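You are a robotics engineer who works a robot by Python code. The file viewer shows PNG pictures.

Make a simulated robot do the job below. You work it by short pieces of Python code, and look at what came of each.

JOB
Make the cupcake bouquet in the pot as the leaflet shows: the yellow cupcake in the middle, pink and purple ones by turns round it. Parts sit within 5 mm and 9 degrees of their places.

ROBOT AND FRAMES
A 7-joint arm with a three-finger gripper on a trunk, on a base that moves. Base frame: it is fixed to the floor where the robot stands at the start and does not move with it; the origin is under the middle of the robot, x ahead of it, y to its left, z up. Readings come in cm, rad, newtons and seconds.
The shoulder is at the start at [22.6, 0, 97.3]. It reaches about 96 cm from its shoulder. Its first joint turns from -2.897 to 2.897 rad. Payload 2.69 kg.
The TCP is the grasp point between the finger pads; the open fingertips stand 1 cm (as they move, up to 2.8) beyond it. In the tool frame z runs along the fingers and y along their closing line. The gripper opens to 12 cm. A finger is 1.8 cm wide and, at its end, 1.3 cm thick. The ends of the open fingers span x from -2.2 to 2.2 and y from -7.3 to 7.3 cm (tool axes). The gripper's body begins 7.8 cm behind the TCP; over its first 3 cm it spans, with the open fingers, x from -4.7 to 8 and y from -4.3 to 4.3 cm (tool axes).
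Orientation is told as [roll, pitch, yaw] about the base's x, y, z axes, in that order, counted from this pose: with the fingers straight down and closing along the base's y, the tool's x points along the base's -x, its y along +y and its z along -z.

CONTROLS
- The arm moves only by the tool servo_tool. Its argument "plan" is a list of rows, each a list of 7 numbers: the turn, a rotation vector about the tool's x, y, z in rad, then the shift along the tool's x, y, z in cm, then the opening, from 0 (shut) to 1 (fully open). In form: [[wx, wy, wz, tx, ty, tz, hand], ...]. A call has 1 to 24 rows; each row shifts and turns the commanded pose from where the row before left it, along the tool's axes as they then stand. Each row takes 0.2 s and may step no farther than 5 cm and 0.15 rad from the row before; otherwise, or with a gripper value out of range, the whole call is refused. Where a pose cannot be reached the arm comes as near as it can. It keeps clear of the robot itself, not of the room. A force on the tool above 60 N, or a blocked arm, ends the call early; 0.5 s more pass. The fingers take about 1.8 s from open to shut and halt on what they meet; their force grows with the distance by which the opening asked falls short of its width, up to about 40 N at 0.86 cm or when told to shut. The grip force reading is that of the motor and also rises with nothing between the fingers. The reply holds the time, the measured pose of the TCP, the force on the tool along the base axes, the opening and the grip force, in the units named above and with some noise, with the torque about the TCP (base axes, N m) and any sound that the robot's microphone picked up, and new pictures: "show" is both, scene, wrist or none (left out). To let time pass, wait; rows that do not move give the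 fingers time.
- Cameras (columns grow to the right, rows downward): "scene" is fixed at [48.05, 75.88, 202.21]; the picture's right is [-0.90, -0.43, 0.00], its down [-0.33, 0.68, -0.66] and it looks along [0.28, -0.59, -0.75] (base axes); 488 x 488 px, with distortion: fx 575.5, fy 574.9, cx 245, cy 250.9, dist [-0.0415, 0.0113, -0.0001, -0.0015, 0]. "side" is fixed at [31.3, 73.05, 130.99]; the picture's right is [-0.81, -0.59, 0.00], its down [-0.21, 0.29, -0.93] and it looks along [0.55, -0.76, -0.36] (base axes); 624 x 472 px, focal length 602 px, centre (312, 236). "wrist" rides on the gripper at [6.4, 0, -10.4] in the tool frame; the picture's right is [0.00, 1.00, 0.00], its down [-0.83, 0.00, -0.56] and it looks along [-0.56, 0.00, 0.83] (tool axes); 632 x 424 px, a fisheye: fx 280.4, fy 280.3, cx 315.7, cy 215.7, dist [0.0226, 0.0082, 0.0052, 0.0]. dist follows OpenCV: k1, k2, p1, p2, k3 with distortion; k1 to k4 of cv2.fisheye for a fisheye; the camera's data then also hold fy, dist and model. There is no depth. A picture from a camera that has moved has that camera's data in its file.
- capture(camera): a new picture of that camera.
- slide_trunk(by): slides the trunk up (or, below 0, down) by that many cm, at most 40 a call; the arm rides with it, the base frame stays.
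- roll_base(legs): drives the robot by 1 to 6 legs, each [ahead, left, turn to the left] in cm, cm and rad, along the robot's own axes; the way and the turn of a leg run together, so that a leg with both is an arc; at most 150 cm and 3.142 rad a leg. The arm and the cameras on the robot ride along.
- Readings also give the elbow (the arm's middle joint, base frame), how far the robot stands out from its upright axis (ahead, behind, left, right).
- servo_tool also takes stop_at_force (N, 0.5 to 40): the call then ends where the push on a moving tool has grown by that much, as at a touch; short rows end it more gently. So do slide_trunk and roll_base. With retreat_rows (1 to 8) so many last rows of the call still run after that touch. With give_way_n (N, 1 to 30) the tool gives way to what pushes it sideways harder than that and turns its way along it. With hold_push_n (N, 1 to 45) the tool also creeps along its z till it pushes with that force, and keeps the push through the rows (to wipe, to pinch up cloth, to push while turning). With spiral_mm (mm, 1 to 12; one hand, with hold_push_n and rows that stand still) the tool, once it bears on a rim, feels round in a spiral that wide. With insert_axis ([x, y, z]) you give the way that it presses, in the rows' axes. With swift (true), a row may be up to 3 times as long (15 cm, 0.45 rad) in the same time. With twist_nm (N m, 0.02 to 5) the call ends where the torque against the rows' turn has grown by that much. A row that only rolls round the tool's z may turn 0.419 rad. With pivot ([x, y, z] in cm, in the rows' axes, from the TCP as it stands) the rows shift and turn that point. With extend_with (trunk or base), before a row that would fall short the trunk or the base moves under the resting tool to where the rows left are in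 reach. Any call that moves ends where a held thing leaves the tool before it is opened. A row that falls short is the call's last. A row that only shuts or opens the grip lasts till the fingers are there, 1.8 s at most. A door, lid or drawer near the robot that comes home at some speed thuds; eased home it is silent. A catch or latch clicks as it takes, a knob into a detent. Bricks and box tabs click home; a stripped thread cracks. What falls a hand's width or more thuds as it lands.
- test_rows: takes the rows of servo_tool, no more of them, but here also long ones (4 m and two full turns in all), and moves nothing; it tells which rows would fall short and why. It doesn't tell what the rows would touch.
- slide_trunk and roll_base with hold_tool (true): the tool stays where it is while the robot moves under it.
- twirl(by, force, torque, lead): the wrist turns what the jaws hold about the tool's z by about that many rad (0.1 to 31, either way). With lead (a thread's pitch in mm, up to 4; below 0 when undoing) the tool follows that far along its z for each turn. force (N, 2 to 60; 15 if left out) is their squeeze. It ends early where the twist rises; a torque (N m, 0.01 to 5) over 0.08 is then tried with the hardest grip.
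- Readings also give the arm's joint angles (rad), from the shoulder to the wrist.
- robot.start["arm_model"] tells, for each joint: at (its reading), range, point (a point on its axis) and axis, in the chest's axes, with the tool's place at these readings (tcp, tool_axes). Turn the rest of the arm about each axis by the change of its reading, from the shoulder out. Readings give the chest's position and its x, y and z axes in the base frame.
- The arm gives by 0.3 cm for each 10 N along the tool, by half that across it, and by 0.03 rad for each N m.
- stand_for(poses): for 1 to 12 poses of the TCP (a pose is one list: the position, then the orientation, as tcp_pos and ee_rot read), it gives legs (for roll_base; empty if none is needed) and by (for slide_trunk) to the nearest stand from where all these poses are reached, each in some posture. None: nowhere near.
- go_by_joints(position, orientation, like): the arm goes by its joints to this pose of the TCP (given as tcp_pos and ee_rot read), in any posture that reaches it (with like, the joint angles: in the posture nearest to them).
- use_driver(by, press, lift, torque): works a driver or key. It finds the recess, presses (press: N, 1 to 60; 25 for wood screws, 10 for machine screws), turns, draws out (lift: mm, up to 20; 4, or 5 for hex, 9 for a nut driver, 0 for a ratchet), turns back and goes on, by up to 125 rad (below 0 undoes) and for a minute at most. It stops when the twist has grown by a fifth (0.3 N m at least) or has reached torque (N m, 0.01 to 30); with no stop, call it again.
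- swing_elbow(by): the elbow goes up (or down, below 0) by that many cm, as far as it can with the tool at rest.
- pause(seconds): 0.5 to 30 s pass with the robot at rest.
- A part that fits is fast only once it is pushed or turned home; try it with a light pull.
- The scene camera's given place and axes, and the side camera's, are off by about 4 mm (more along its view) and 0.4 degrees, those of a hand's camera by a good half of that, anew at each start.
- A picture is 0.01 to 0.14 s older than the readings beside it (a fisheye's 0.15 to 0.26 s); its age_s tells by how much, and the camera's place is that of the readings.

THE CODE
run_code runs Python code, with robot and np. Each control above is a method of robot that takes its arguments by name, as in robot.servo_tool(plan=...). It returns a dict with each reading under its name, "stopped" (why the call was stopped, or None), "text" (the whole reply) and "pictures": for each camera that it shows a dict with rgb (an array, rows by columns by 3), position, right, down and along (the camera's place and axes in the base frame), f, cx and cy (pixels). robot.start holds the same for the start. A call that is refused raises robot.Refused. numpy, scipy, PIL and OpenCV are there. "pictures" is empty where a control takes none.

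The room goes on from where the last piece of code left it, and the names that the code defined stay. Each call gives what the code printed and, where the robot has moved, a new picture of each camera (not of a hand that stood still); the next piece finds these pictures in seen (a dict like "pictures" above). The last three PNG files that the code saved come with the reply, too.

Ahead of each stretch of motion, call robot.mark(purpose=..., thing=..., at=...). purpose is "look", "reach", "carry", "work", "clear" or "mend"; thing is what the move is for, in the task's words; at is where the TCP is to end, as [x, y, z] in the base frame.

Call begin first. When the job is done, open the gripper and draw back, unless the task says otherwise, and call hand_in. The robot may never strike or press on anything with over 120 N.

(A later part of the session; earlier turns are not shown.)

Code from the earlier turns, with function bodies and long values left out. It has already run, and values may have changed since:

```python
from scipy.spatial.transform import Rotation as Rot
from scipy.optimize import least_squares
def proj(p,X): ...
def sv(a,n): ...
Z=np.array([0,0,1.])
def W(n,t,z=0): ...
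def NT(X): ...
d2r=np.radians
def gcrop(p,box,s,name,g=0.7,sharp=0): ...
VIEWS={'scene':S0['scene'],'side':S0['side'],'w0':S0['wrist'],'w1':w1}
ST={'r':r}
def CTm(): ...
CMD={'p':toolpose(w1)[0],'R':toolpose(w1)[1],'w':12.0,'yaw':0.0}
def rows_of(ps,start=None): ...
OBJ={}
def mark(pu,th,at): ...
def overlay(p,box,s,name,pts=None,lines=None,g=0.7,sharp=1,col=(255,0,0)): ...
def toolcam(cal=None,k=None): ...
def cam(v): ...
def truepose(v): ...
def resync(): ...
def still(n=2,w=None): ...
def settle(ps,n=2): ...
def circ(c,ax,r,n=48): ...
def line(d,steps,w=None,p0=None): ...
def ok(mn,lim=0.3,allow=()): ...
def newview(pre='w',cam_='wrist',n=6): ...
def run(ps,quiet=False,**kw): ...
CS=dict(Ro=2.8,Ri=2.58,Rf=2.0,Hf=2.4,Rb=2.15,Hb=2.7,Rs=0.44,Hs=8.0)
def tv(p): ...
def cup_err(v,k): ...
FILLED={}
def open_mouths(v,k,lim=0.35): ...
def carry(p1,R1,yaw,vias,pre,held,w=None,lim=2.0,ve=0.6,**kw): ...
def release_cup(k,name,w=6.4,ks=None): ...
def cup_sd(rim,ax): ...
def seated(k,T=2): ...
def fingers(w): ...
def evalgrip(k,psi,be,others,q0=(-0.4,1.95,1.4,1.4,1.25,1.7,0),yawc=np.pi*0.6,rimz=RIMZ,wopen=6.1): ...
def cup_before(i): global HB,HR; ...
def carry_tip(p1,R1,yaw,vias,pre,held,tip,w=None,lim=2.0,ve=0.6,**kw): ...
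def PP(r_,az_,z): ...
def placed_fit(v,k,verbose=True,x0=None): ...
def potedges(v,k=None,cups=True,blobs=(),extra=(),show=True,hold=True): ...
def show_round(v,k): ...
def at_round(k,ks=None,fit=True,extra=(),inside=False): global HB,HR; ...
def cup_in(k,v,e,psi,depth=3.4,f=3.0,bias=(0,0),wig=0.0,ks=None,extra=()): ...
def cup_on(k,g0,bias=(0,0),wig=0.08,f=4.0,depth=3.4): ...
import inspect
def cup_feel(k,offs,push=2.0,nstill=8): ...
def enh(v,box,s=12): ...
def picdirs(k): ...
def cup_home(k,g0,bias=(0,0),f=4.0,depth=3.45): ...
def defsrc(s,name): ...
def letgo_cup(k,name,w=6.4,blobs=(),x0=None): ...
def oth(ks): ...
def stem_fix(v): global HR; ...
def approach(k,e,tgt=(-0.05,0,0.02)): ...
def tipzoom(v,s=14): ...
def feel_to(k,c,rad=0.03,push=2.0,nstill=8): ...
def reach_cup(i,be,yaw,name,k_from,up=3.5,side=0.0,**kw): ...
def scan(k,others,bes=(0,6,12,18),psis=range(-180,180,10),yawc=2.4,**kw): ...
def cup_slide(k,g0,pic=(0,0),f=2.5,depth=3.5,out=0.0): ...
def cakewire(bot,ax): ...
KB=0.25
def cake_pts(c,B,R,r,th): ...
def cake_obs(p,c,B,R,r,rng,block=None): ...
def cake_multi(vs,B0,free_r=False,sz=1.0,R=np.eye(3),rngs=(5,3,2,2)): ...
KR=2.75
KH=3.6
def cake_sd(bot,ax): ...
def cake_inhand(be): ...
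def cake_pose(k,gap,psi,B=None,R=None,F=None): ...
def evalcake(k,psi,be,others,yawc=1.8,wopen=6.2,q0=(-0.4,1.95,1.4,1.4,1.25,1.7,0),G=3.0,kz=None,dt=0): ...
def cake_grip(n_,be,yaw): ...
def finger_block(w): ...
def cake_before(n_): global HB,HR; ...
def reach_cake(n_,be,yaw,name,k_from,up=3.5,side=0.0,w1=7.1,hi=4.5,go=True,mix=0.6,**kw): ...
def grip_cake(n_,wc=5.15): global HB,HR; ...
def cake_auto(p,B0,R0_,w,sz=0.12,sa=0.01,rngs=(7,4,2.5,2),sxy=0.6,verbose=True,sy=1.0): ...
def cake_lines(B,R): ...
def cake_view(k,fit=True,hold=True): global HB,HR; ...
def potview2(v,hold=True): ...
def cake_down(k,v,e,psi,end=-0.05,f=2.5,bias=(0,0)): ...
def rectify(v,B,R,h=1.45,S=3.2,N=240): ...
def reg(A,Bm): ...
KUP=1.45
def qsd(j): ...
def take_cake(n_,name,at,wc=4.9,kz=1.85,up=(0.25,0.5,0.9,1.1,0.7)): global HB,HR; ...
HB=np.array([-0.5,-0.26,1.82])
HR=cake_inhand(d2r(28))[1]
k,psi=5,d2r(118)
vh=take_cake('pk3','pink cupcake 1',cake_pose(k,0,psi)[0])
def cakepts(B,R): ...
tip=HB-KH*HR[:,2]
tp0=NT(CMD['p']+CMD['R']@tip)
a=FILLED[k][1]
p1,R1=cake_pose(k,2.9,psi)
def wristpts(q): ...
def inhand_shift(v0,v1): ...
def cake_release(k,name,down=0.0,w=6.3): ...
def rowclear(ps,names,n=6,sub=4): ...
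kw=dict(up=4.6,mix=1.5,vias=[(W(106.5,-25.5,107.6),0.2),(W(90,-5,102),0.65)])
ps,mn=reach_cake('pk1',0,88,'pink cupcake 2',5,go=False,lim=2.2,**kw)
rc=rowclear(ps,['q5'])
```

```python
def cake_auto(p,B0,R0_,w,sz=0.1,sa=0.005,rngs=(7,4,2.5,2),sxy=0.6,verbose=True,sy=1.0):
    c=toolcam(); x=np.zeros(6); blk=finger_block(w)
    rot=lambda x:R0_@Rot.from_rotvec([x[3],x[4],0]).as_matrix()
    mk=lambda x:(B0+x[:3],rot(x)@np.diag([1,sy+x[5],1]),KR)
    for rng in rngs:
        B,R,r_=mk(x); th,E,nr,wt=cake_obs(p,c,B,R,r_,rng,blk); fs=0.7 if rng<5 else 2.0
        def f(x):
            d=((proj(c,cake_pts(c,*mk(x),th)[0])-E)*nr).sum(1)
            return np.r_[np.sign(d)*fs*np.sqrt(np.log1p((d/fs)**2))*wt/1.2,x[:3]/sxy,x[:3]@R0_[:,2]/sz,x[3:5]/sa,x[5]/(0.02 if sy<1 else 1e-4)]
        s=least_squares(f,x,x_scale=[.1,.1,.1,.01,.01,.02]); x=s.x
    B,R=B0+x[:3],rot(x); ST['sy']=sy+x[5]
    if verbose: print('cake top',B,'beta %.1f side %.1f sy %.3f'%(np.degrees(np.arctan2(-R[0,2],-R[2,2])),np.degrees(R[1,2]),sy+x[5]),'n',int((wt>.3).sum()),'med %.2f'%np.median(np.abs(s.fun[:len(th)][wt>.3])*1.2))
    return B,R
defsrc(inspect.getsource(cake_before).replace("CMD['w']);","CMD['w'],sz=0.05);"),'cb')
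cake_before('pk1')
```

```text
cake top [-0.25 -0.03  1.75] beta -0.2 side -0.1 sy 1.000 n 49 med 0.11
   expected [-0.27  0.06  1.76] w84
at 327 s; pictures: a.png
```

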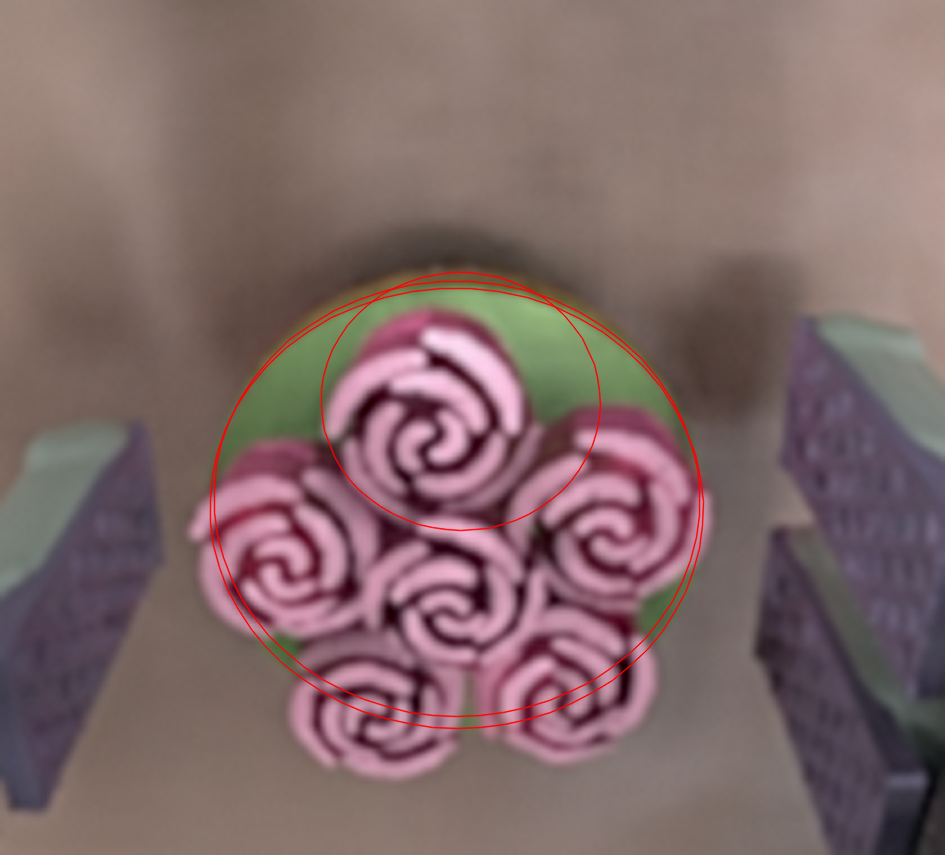

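```python
k,psi=1,d2r(80)
vh=take_cake('pk1','pink cupcake 2',cake_pose(k,0,psi)[0],kz=1.8); print(HB)
tip=HB-KH*HR[:,2]; tp0=NT(CMD['p']+CMD['R']@tip); a=FILLED[k][1]; p1,R1=cake_pose(k,2.9,psi)
ps,mn=carry_tip(p1,R1,d2r(88),[(W(tp0[0]+1,tp0[1]-1.2,90.5),0.02),(W(90,-8,99.5),0.5),(PP(12.5,104,102.2),0.9)],[1.0*a],cakepts(HB,HR),tip,lim=2.5)
if ok(mn,lim=0.55) and np.linalg.norm(HB-[-0.2,0.08,1.8])<0.3:
    r=run(ps); v,e=cake_view(k); inhand_shift(vh,v)
```

```text
t 329.5 stop: stopped in row 5: the held thing left the tool; the commande | tcp [76.44  8.64 87.82] F [-0.3, 0.5, 0.6] w 4.97 gf 5.2 q [-1.85  1.77  1.43  2.24  1.32  1.55  1.2 ] el [ 41.02  14.95 111.05] trunk 0.3
    ['mean force: [-0.17, 0.11, 0.56]']
    off cmd (n,t,z) [-0.12 -0.09  0.16] deg [ 0.    0.09 -0.18]
grip 4.97 5.2 F [-0.3, 0.5, 0.6]
Traceback (most recent call last):
  File "code145", line 2, in <module>
    vh=take_cake('pk1','pink cupcake 2',cake_pose(k,0,psi)[0],kz=1.8); print(HB)
  File "code136", line 6, in take_cake
    print('grip',r['grip_width'],r['grip_force'],'F',r['contact_force']); assert 0.7<r['grip_force']<5
                                                                                 ^^^^^^^^^^^^^^^^^^^^^
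AssertionError
at 329 s; pictures: scene, wrist, side
```

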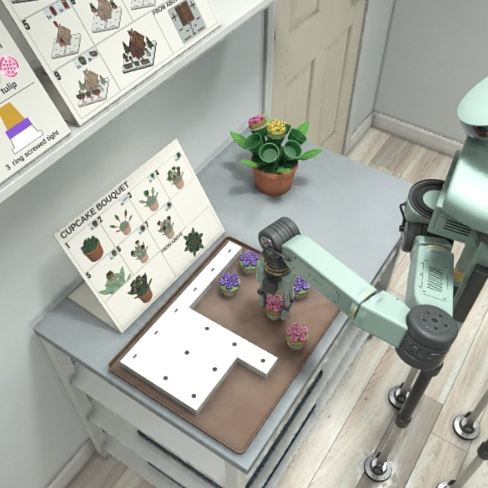

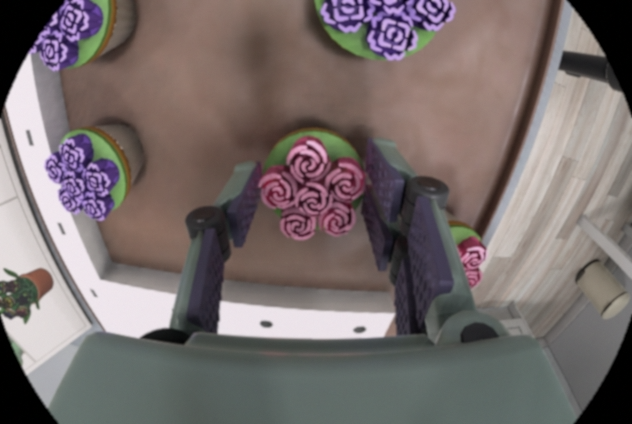

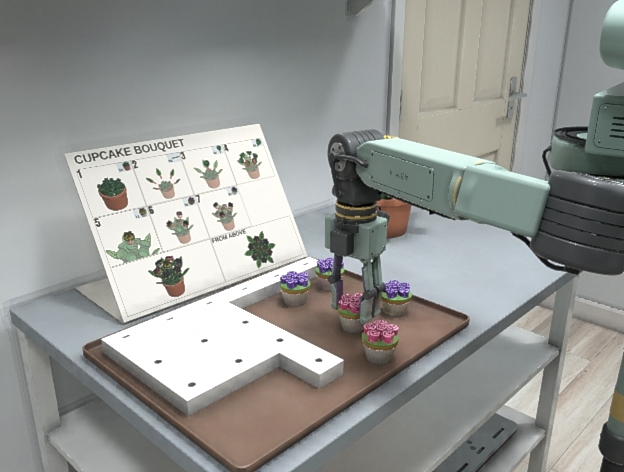

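```python
print(ST['r']['text'][:500]); r=robot.pause(seconds=0.5); ST['r']=r; print(r['grip_width'],r['grip_force'],r['contact_force'])
v=newview(); B,R=cake_auto(VIEWS[v],np.array([-0.2,0.09,1.85]),HR,4.9,sz=0.1,rngs=(5,3,2,2),sy=0.93,sxy=0.25)
overlay(tv(VIEWS[v]),(210,70,420,260),4.5,'a.png',lines=cake_lines(B,R),g=0.8)
cc,M=reg(rectify('w84',np.array([-0.25,-0.03,1.75]),HR),rectify(v,B,HR)); print(cc,M)
```

```text
clock: 329.5
tcp_pos: [76.91, -1.81, 87.82]
ee_rot: [-0.001, 0.004, 1.534]
contact_force: [-0.3, 0.5, 0.6]
mean force: [-0.17, 0.11, 0.56]
wrist_torque: [-0.01, 0.0, 0.01]
grip_width: 4.97
grip_force: 5.2
joint angles: [-1.852, 1.773, 1.426, 2.241, 1.319, 1.555, 1.204]
elbow: [42.67, 9.24, 111.05]
joints allow a turn about the tool's z of: [1.745, -1.571]
trunk travel left (down, up): [-61.0, 0.3]
robot x, y, heading: [26.28, -25.63, -0.001]
stands out: [55.4, 30.6, 41.8, 30.6]
chest position: [
4.9 1.1 [0.2, 0.3, 0.5]
cake top [-0.15  0.05  1.85] beta -0.2 side -0.1 sy 0.933 n 40 med 0.11
0.9560433134482827 [[ 0.93  0.02  7.27]
 [-0.01  1.    1.  ]]
at 330 s; pictures: scene, wrist, side, a.png
```

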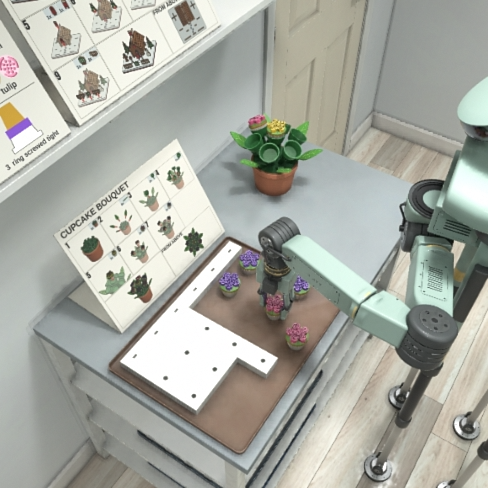

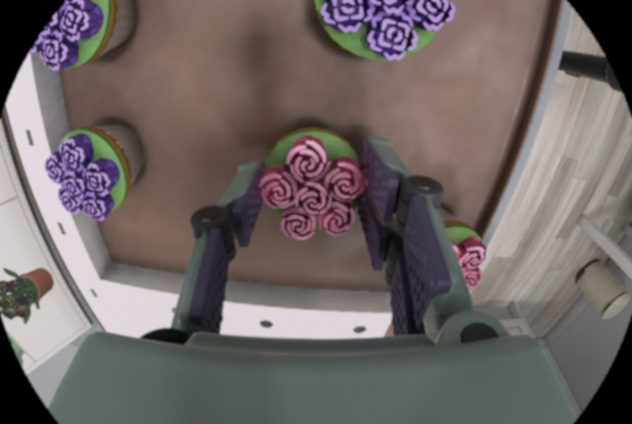

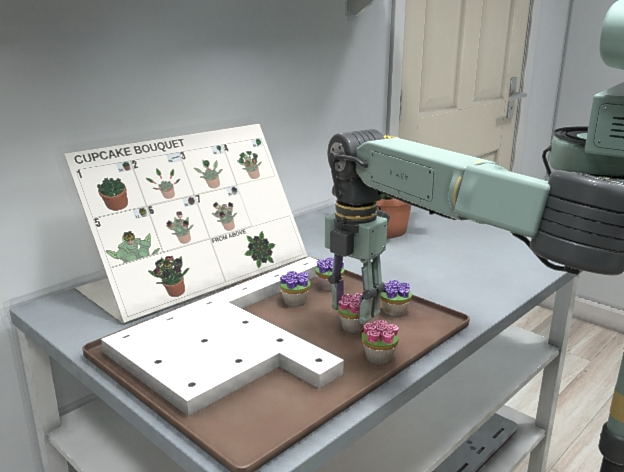

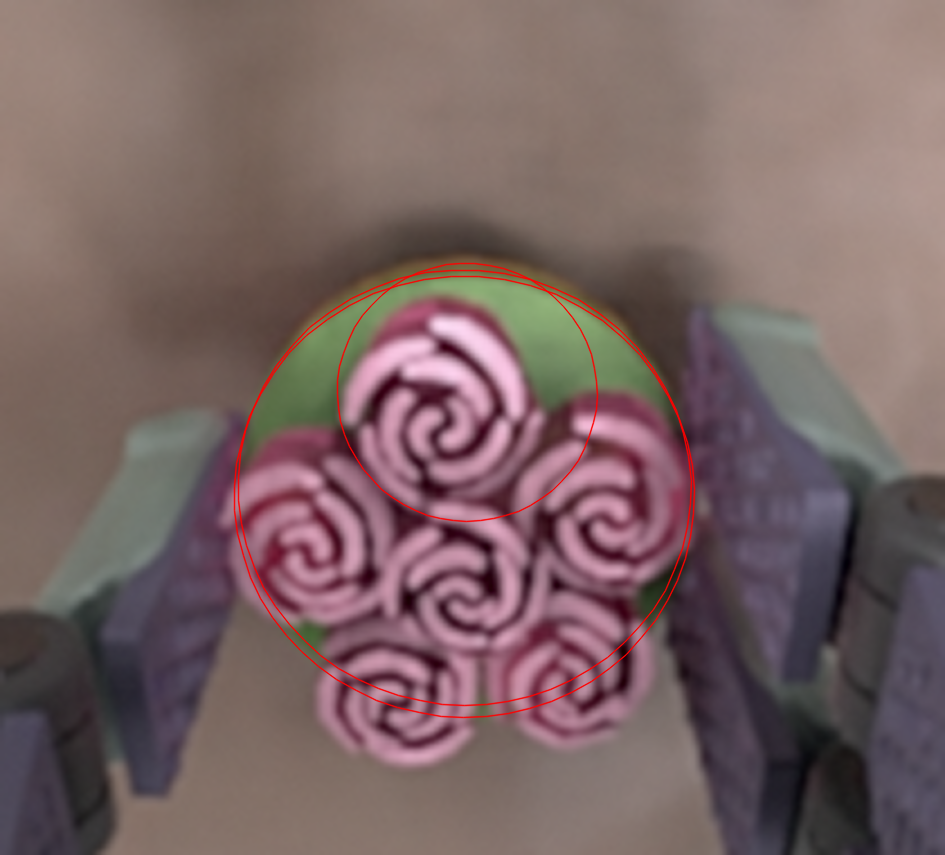

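```python
def lift_cake(n_,name,at,wc=4.9,up=(0.25,0.5,0.9,1.1,0.7)):
    global HB,HR
    mark('carry',name,at); OBJ.pop(n_,None); resync(); CMD['w']=wc
    r=run(settle(line(Z,list(up)),3),quiet=True); print(r['grip_width'],r['grip_force'],r['text'].split('mean force:')[1][:22]); assert not r['stopped']
    v=newview(); HB,HR=cake_auto(VIEWS[v],HB,HR,wc,sz=0.1,rngs=(5,3,2,2),sy=0.93,sxy=0.25)
    overlay(tv(VIEWS[v]),(210,70,420,260),4.5,'b.png',lines=cake_lines(HB,HR),g=0.8); return v
def take_cake(n_,name,at,wc=4.9,kz=1.83):
    global HB,HR
    resync(); tgt=np.array([-0.19+0.3*HR[0,2],0.09,kz]); d=HB-tgt; d=d if np.linalg.norm(d[:2])>0.1 or abs(d[2])>0.15 else d*0
    p0=CMD['p'].copy(); R_=CMD['R']; w0=CMD['w']
    r=run([dict(CMD,p=p0+R_@d,w=w) for w in([w0-0.35,w0-0.9] if d.any() else [w0-0.8])+[5.6,5.25,wc,wc]],quiet=True); HB=HB-d
    if r['stopped'] or r['grip_force']>3: r=robot.pause(seconds=0.5); ST['r']=r
    print('grip',r['grip_width'],r['grip_force'],'F',r['contact_force']); assert 0.6<r['grip_force']<5 and abs(r['grip_width']-wc)<0.12
    return lift_cake(n_,name,at,wc)
HB,HR=B,R; v0=v
vh=lift_cake('pk1','pink cupcake 2',cake_pose(k,0,psi)[0]); inhand_shift(v0,vh)
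tip=HB-KH*HR[:,2]; tp0=NT(CMD['p']+CMD['R']@tip); a=FILLED[k][1]; p1,R1=cake_pose(k,2.9,psi)
ps,mn=carry_tip(p1,R1,d2r(88),[(W(tp0[0]+1,tp0[1]-1.2,90.5),0.02),(W(90,-8,99.5),0.5),(PP(12.5,104,102.2),0.9)],[1.0*a],cakepts(HB,HR),tip,lim=2.5)
if ok(mn,lim=0.55) and np.linalg.norm(HB-[-0.15,0.05,1.85])<0.2:
    r=run(ps); v,e=cake_view(k); inhand_shift(vh,v)
```

```text
4.9 1.1  [0.29, -0.17, -0.11]

cake top [-0.16  0.04  1.86] beta -0.2 side -0.1 sy 0.922 n 40 med 0.08
in hand: cc 0.98 shift y 0.00 x 0.00, scale 0.999 1.000
17 rows; ikerr 0.00 q_end [-0.98  1.84  1.2   1.83  0.97  1.36  0.64] margin [1.02 0.22 1.25 0.36 1.65 0.34 1.79] elbow z min 113 near: [('held-u1', 0.7, 13), ('held-u0', 2.3, 13), ('held-u2', 2.3, 13)]
t 335.2 stop:  | tcp [ 99.59 -23.61 104.89] F [-0.6, -0.2, -0.4] w 4.9 gf 1.0 q [-0.99  1.87  1.22  1.82  0.94  1.34  0.66] el [ 69.57  10.73 114.95] trunk 0.3
    ['mean force: [0.11, -0.02, -0.95]']
    off cmd (n,t,z) [ 0.1  -0.03 -0.  ] deg [-0.11  0.23 -0.08]
    servo err [ 0.1  -0.03 -0.  ] [-0.11  0.23 -0.08]
w87 ex [ 0.01  0.09  0.35  0.11 -0.22 -0.07] n 229 med 0.69
base: gap 2.59, side 0.02, normal 0.03; tilt side -0.1 normal 0.2
in hand: cc 0.87 shift y 0.01 x -0.00, scale 1.003 1.002
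at 335 s; pictures: scene, wrist, side, b.png, a.png
```

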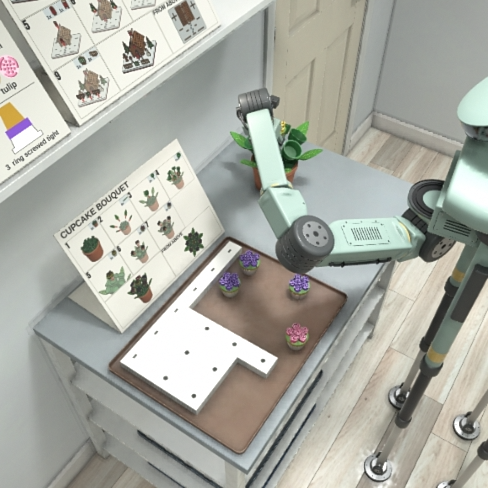

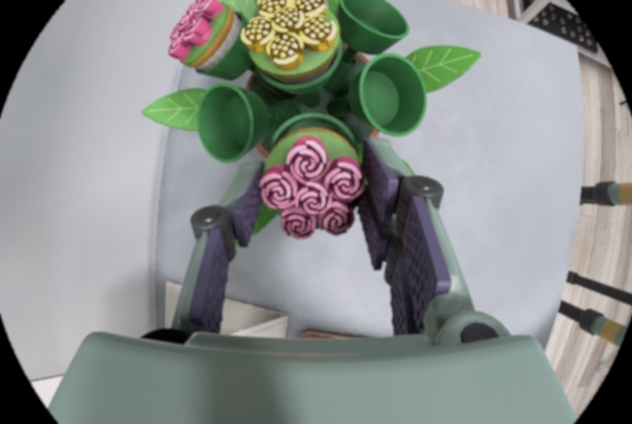

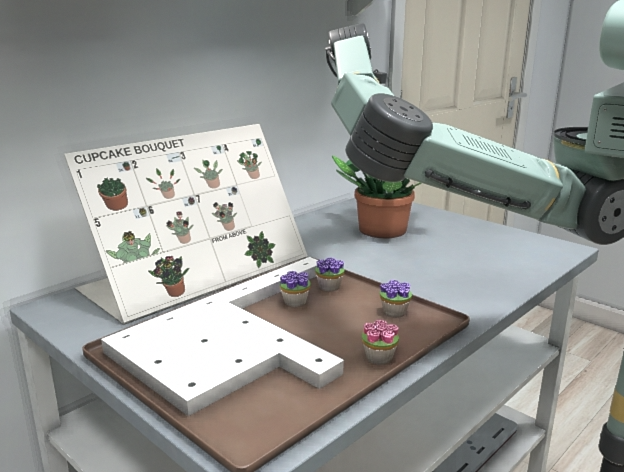

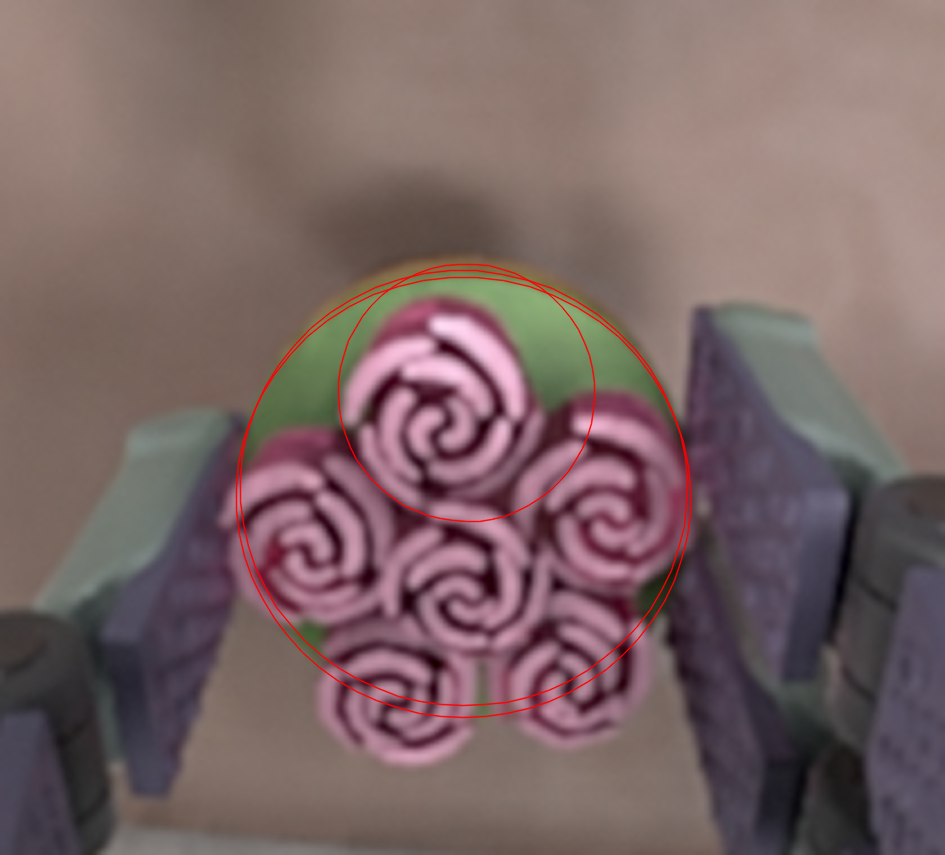

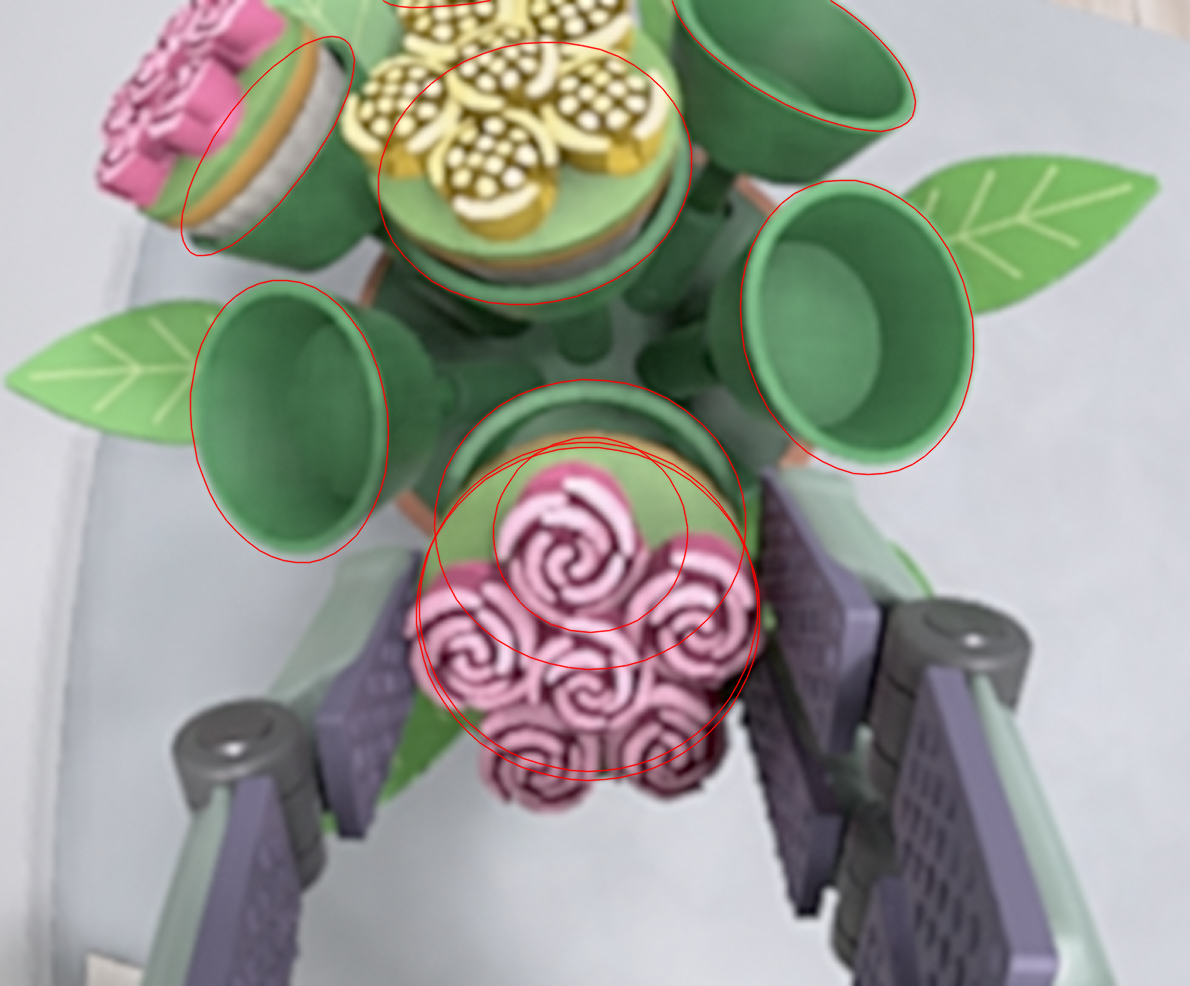

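```python
v,e=cake_down(k,v,e,psi,end=-0.25,f=2.0); inhand_shift(vh,v)
```

```text
4.9 0.8  [0.03, 0.37, -0.67]
w
w88 ex [-0.   -0.05  0.22 -0.07 -0.01  0.05] n 183 med 0.51
base: gap 0.05, side -0.13, normal 0.05; tilt side 0.1 normal -0.1
in hand: cc 0.87 shift y 0.01 x -0.00, scale 1.003 1.003
at 338 s; pictures: scene, wrist, side, a.png
```

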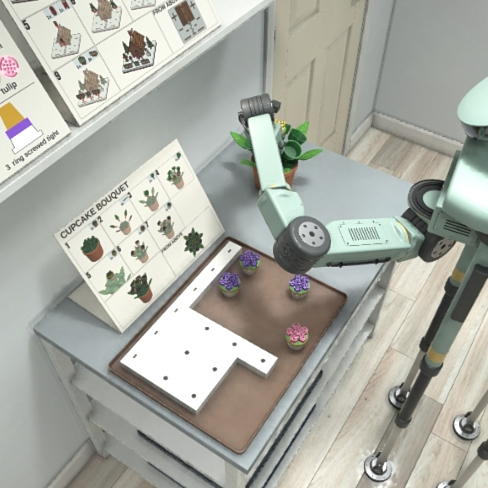

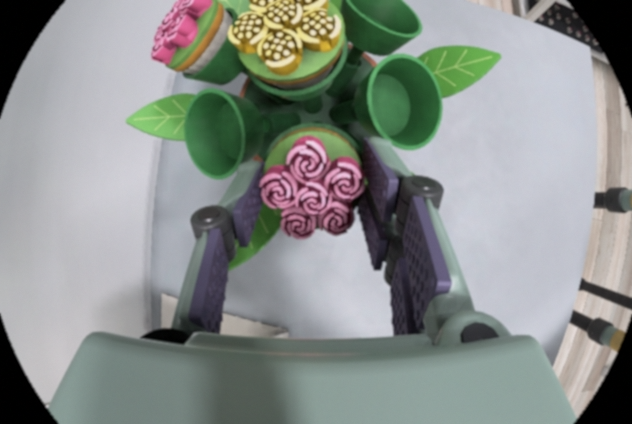

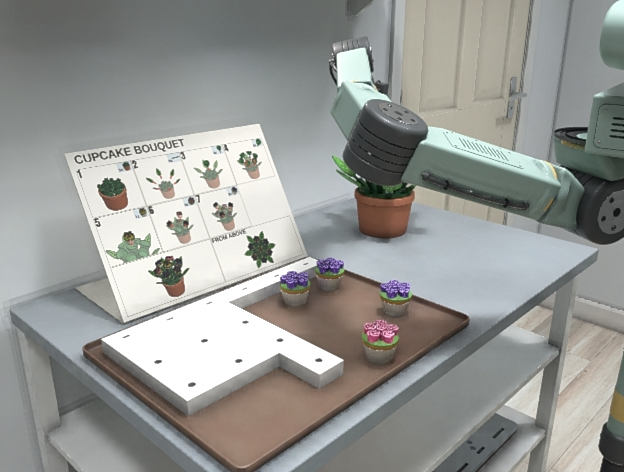

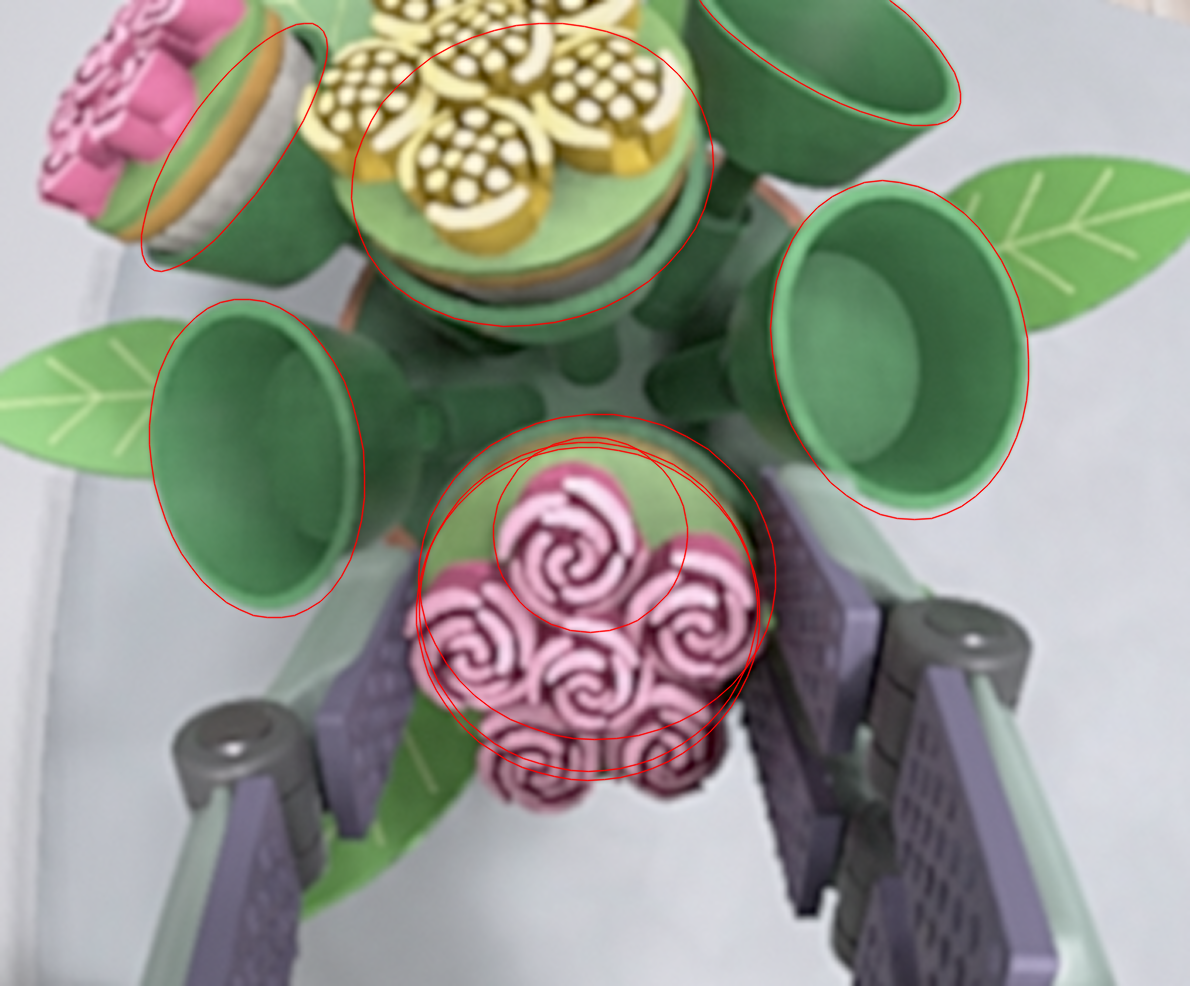

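```python
v=cake_release(k,'pink cupcake 2',down=0.25,w=6.3)
for p_,b_ in((-40,-10),(-35,-10),(-30,-8),(-45,-6),(-30,0)): print(evalcake(3,d2r(p_),d2r(b_),[None,5,1],G=4.0))
```

```text
6.28 0.1 [-0.2, -1.1, 0.0]
w89 ex [ 0.06 -0.05  0.29  0.06 -0.02 -0.06] n 167 med 0.67
Traceback (most recent call last):
  File "code149", line 1, in <module>
    v=cake_release(k,'pink cupcake 2',down=0.25,w=6.3)
  File "code141", line 5, in cake_release
    OBJ[f'q{k}']=qsd(k); v=newview(); potview2(v,False); pt,Rt=truepose(v); rim,a=FILLED[k]; inhand_shift(vh,v)
                                                                                             ~~~~~~~~~~~~^^^^^^
  File "code139", line 4, in inhand_shift
    cc,M=reg(rectify(v0,HB,HR),rectify(v1,HB,HR)); c=M@[120,120,1]-120; print('in hand: cc %.2f shift y %.2f x %.2f, scale %.3f %.3f'%(cc,c[0]*6.4/240,-c[1]*6.4/240,M[0,0],M[1,1]))
    ^^^^
TypeError: cannot unpack non-iterable NoneType object
at 340 s; pictures: scene, wrist, side
```

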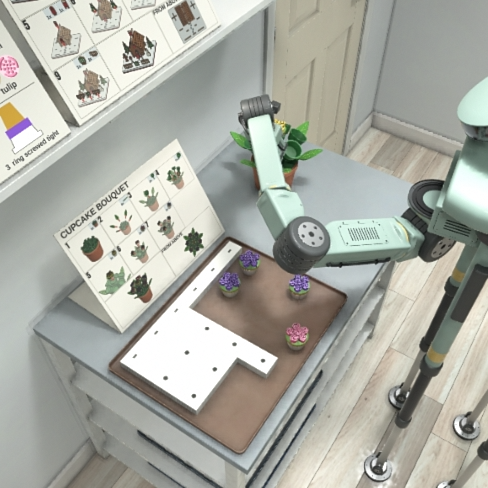

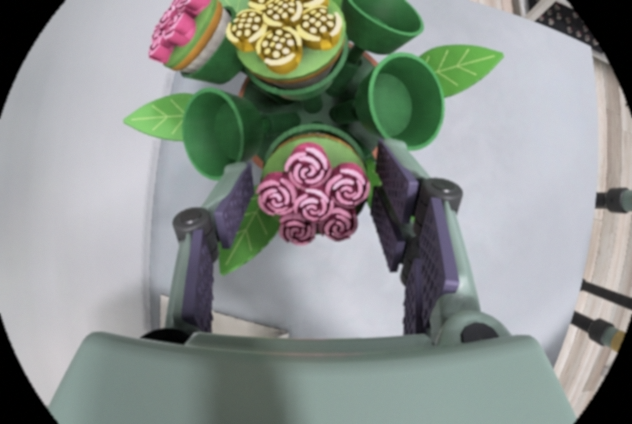

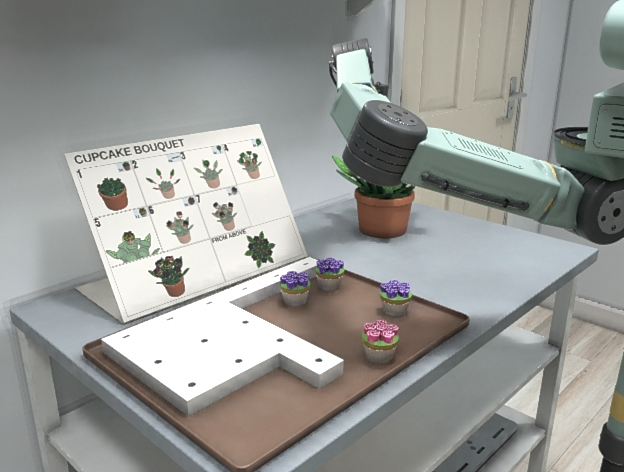

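```python
defsrc(inspect.getsource(reg).replace("for sx in(1,.95,.9)","for sx in(1,1.07,.93)").replace("for dx in(-6,0,6)","for dx in(-12,-6,0,6,12)").replace("for dy in(-6,0,6)","for dy in(-12,-6,0,6,12,18)").replace("return best","return best or (0,np.zeros((2,3)))"),'reg')
def seat_view(k,v=None):
    v=v or newview(); potview2(v,False); rim,a=FILLED[k]
    ls=[circ(r_,a_,CS['Ro']) for r_,a_ in FILLED.values()]+[circ(FILLED[j][0]+h*FILLED[j][1],FILLED[j][1],KR) for h in(KUP-KB,) for j in FILLED if f'q{j}' in OBJ]
    sv(np.hstack([overlay(cam(v),(140,0,490,290),2.4,None,lines=ls,g=0.75),gcrop(cam(v),(235,110,395,255),4.8,None,sharp=1,g=0.7)]),'a.png'); return v
v=seat_view(k); inhand_shift(vh,v)
for p_,b_ in((-40,-10),(-35,-10),(-30,-8),(-45,-6),(-30,0)): print(evalcake(3,d2r(p_),d2r(b_),[None,5,1],G=4.0))
```

```text
w90 ex [ 0.06 -0.05  0.29  0.06 -0.02 -0.06] n 167 med 0.66
in hand: cc 0.91 shift y 0.01 x -0.34, scale 1.087 1.015
{'psi': -40, 'be': -10, 'cl': 1.11, 'by': 'u4', 'own': 0.41, 'room': 14.2, 'ik0': 0.0, 'ik': 0.0, 'yaw': 86, 'tilt': 26, 'q': array([-0.27,  2.11,  1.32,  1.83,  1.4 ,  1.82,  0.05])}
{'psi': -35, 'be': -10, 'cl': 1.17, 'by': 'u4', 'own': 0.41, 'room': 14.5, 'ik0': 0.0, 'ik': 0.0, 'yaw': 91, 'tilt': 27, 'q': array([-0.27,  2.11,  1.32,  1.84,  1.41,  1.82, -0.04])}
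{'psi': -30, 'be': -8, 'cl': 1.0, 'by': 'qNone', 'own': 0.46, 'room': 14.8, 'ik0': 0.0, 'ik': 0.0, 'yaw': 96, 'tilt': 28, 'q': array([-0.25,  2.12,  1.34,  1.83,  1.42,  1.85, -0.13])}
{'psi': -45, 'be': -6, 'cl': 1.01, 'by': 'u4', 'own': 0.5, 'room': 14.0, 'ik0': 0.0, 'ik': 0.0, 'yaw': 82, 'tilt': 27, 'q': array([-0.21,  2.1 ,  1.35,  1.79,  1.42,  1.91,  0.13])}
{'psi': -30, 'be': 0, 'cl': 0.95, 'by': 'qNone', 'own': 0.6, 'room': 14.4, 'ik0': 0.0, 'ik': 0.0, 'yaw': 98, 'tilt': 31, 'q': array([-0.14,  2.12,  1.42,  1.74,  1.42,  1.97, -0.14])}
at 340 s; pictures: a.png
```

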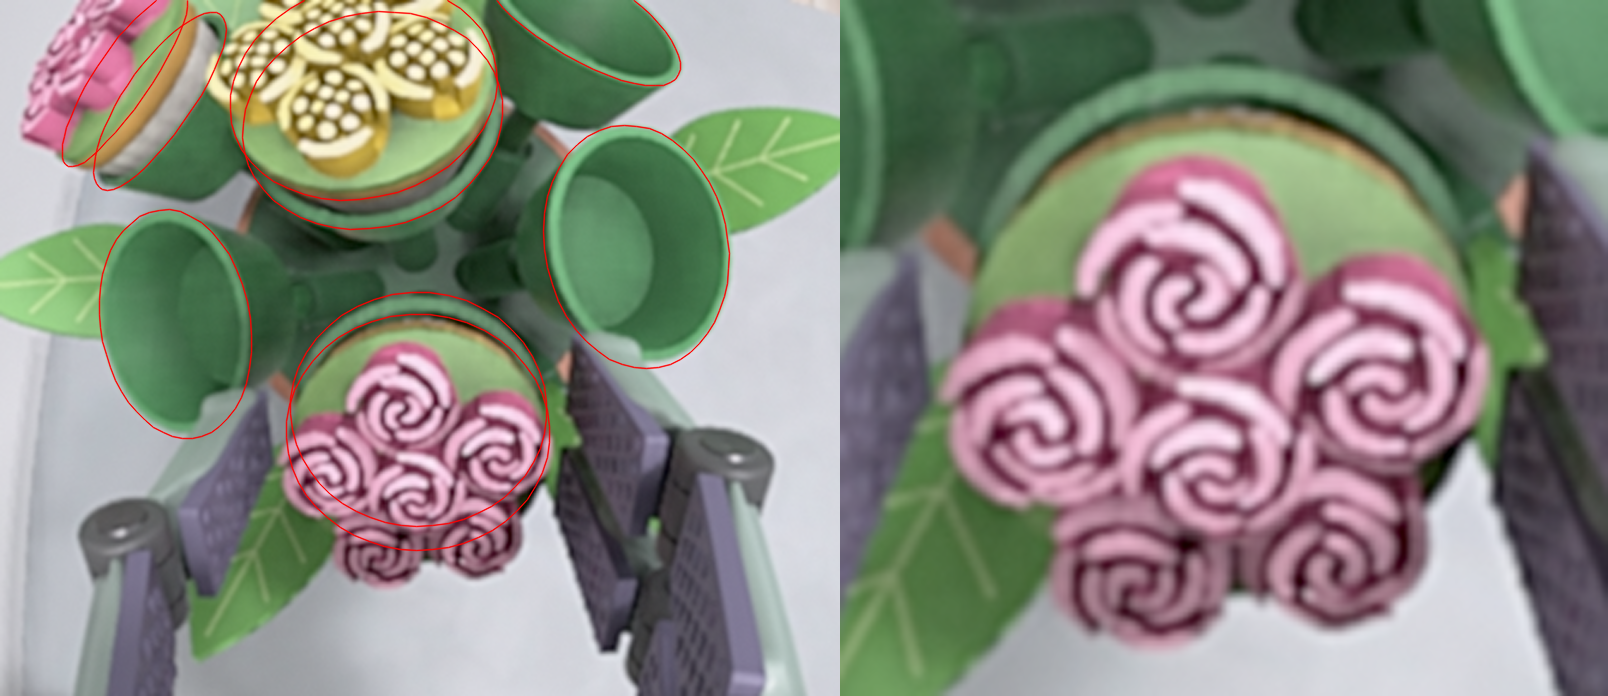

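```python
kw=dict(up=3.8,mix=0.0,vias=[(W(92,-14,104),0.25),(W(73,7,96),0.8)])
ps,mn=reach_cake('pk2',-9,88,'pink cupcake 3',1,go=False,lim=2.2,**kw); rc=rowclear(ps,['q1']); print(rc); print(robot.test_rows(plan=rows_of(ps))['text'][:200])
if min(rc[2:])>0.6: print(reach_cake('pk2',-9,88,'pink cupcake 3',1,**kw))
```

```text
20 rows; ikerr 0.00 q_end [-2.12  1.64  1.38  2.18  1.25  1.68  1.51] margin [0.74 0.31 1.18 0.38 1.59 0.19 1.49] elbow z min 105 near: [('fing-q1', 0.4, 0), ('fing-pk2', 0.8, 16), ('fing-u1', 1.2, 0), ('fing-u2', 1.4, 0), ('fing-u0', 1.5, 0), ('fing-f2', 1.6, 0)]
[0.44, 0.6, 2.0, 3.63, 6.27, 9.0]
every row is in reach
20 rows; ikerr 0.00 q_end [-2.12  1.64  1.38  2.18  1.25  1.68  1.51] margin [0.74 0.31 1.18 0.38 1.59 0.19 1.49] elbow z min 105 near: [('fing-q1', 0.4, 0), ('fing-pk2', 0.8, 16), ('fing-u1', 1.2, 0), ('fing-u2', 1.4, 0)]
t 344.3 stop:  | tcp [67.53 13.51 87.68] F [-0.2, -0.5, -1.2] w 7.03 gf 0.1 q [-2.09  1.47  1.3   2.18  1.33  1.84  1.47] el [ 32.84  11.95 100.45] trunk 0.3
    ['mean force: [0.21, 0.0, -0.1]']
    off cmd (n,t,z) [-0.13  0.16 -0.11] deg [-0.24  0.04  0.08]
    servo err [-0.13  0.16 -0.11] [-0.24  0.04  0.08]
cake top [ 0.03 -0.09  1.74] beta -9.2 side 0.1 sy 1.000 n 58 med 0.29
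   expected [-0.01 -0.05  1.77] w91
True
at 344 s; pictures: scene, wrist, side, a.png
```

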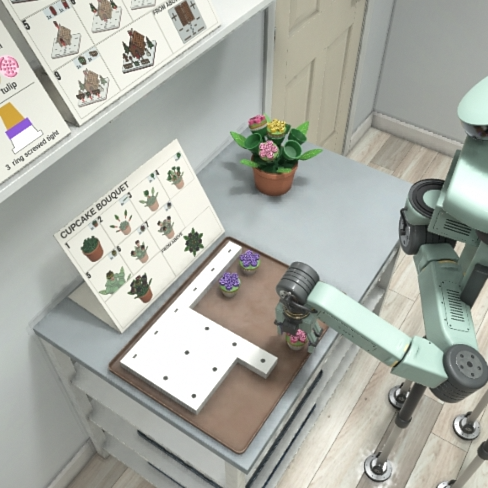

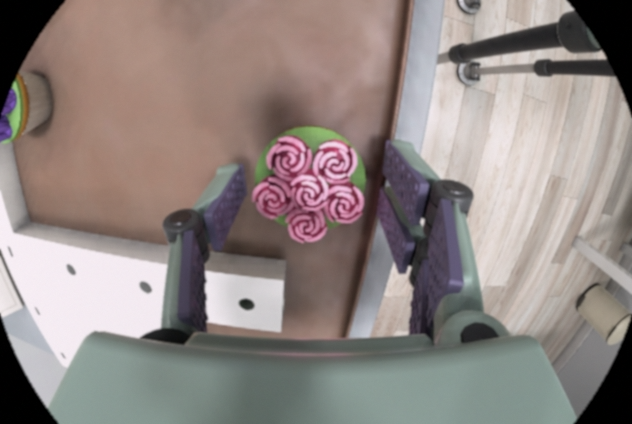

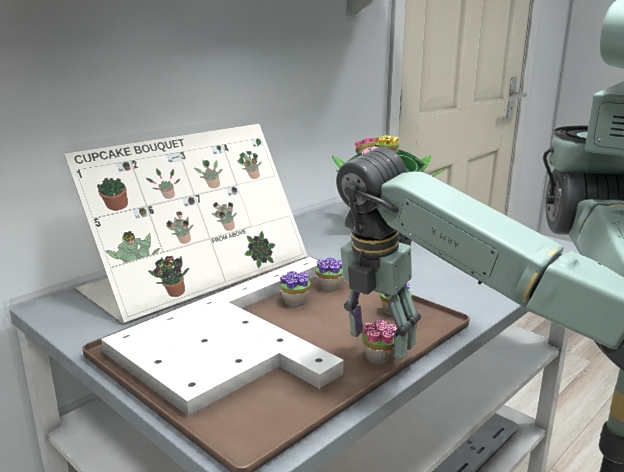

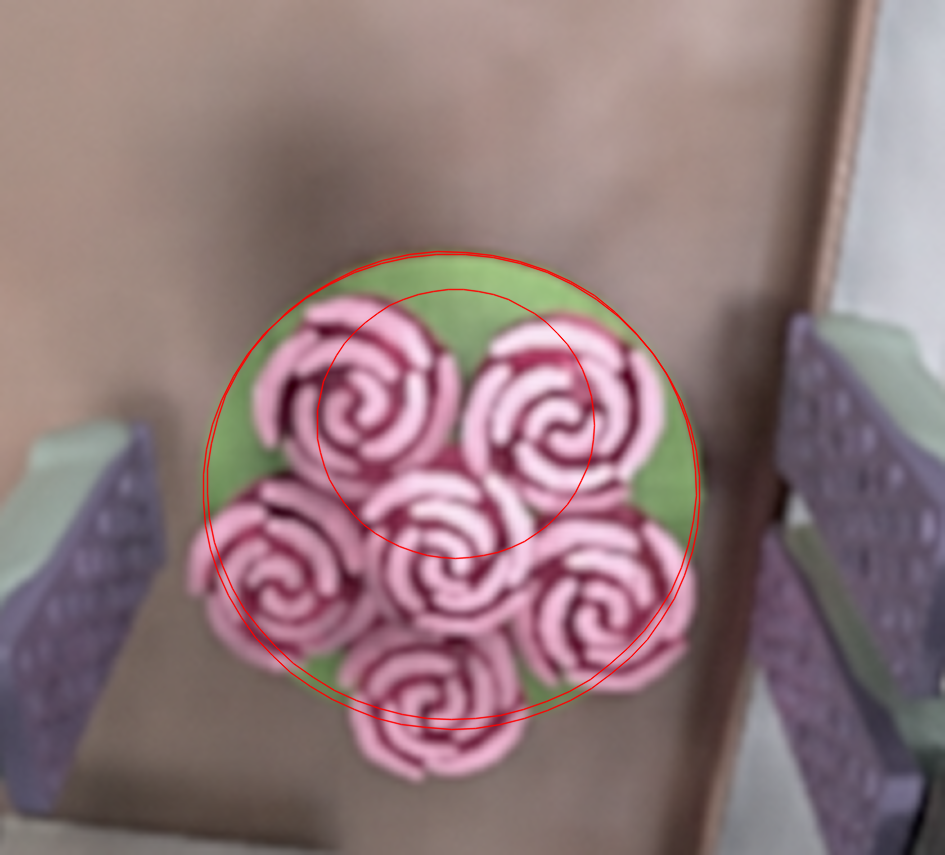

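```python
k,psi=3,d2r(-37)
vh=take_cake('pk2','pink cupcake 3',cake_pose(k,0,psi)[0])
tip=HB-KH*HR[:,2]; tp0=NT(CMD['p']+CMD['R']@tip); a=FILLED[k][1]; p1,R1=cake_pose(k,2.9,psi)
ps,mn=carry_tip(p1,R1,d2r(88),[(W(tp0[0]+1,tp0[1]-2,90.5),0.02),(W(82,-12,99.5),0.45),(PP(11.5,175,102.2),0.8)],[0.9*a],cakepts(HB,HR),tip,lim=2.5)
tr=robot.test_rows(plan=rows_of(ps))['text']; print(tr[:200])
if ok(mn,lim=0.55) and np.linalg.norm(HB-[-0.15,0.07,1.85])<0.25 and 'every row' in tr:
    r=run(ps); v,e=cake_view(k); inhand_shift(vh,v)
```

```text
grip 4.95 1.6 F [0.6, 0.0, 0.8]
4.95 1.7  [-0.19, -0.13, -0.69]
cake top [-0.17  0.12  1.82] beta -9.2 side 0.1 sy 0.937 n 35 med 0.15
22 rows; ikerr 0.00 q_end [-0.26  2.06  1.32  1.85  1.45  1.86 -0.01] margin [0.79 0.03 1.24 0.24 1.41 0.15 1.55] elbow z min 106 near: [('held-u3', 0.7, 18), ('held-u4', 2.4, 18), ('held-u2', 2.4, 18)]
every row is in reach
t 352.5 stop:  | tcp [ 95.41 -40.11 104.89] F [0.0, -0.1, -0.5] w 4.95 gf 0.9 q [-0.27  2.07  1.32  1.85  1.45  1.85 -0.01] el [ 82.09  -9.84 121.2 ] trunk 0.3
    ['mean force: [-0.37, -0.16, -0.45]']
    off cmd (n,t,z) [-0.13 -0.19  0.04] deg [-0.29  0.04 -0.15]
    servo err [-0.13 -0.19  0.04] [-0.29  0.04 -0.15]
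w93 ex [ 0.06 -0.07  0.06  0.02 -0.02  0.07] n 128 med 0.68
base: gap 3.08, side 0.15, normal -0.18; tilt side -0.2 normal 0.2
in hand: cc 0.89 shift y -0.00 x -0.00, scale 1.001 1.001
at 353 s; pictures: scene, wrist, side, b.png, a.png
```

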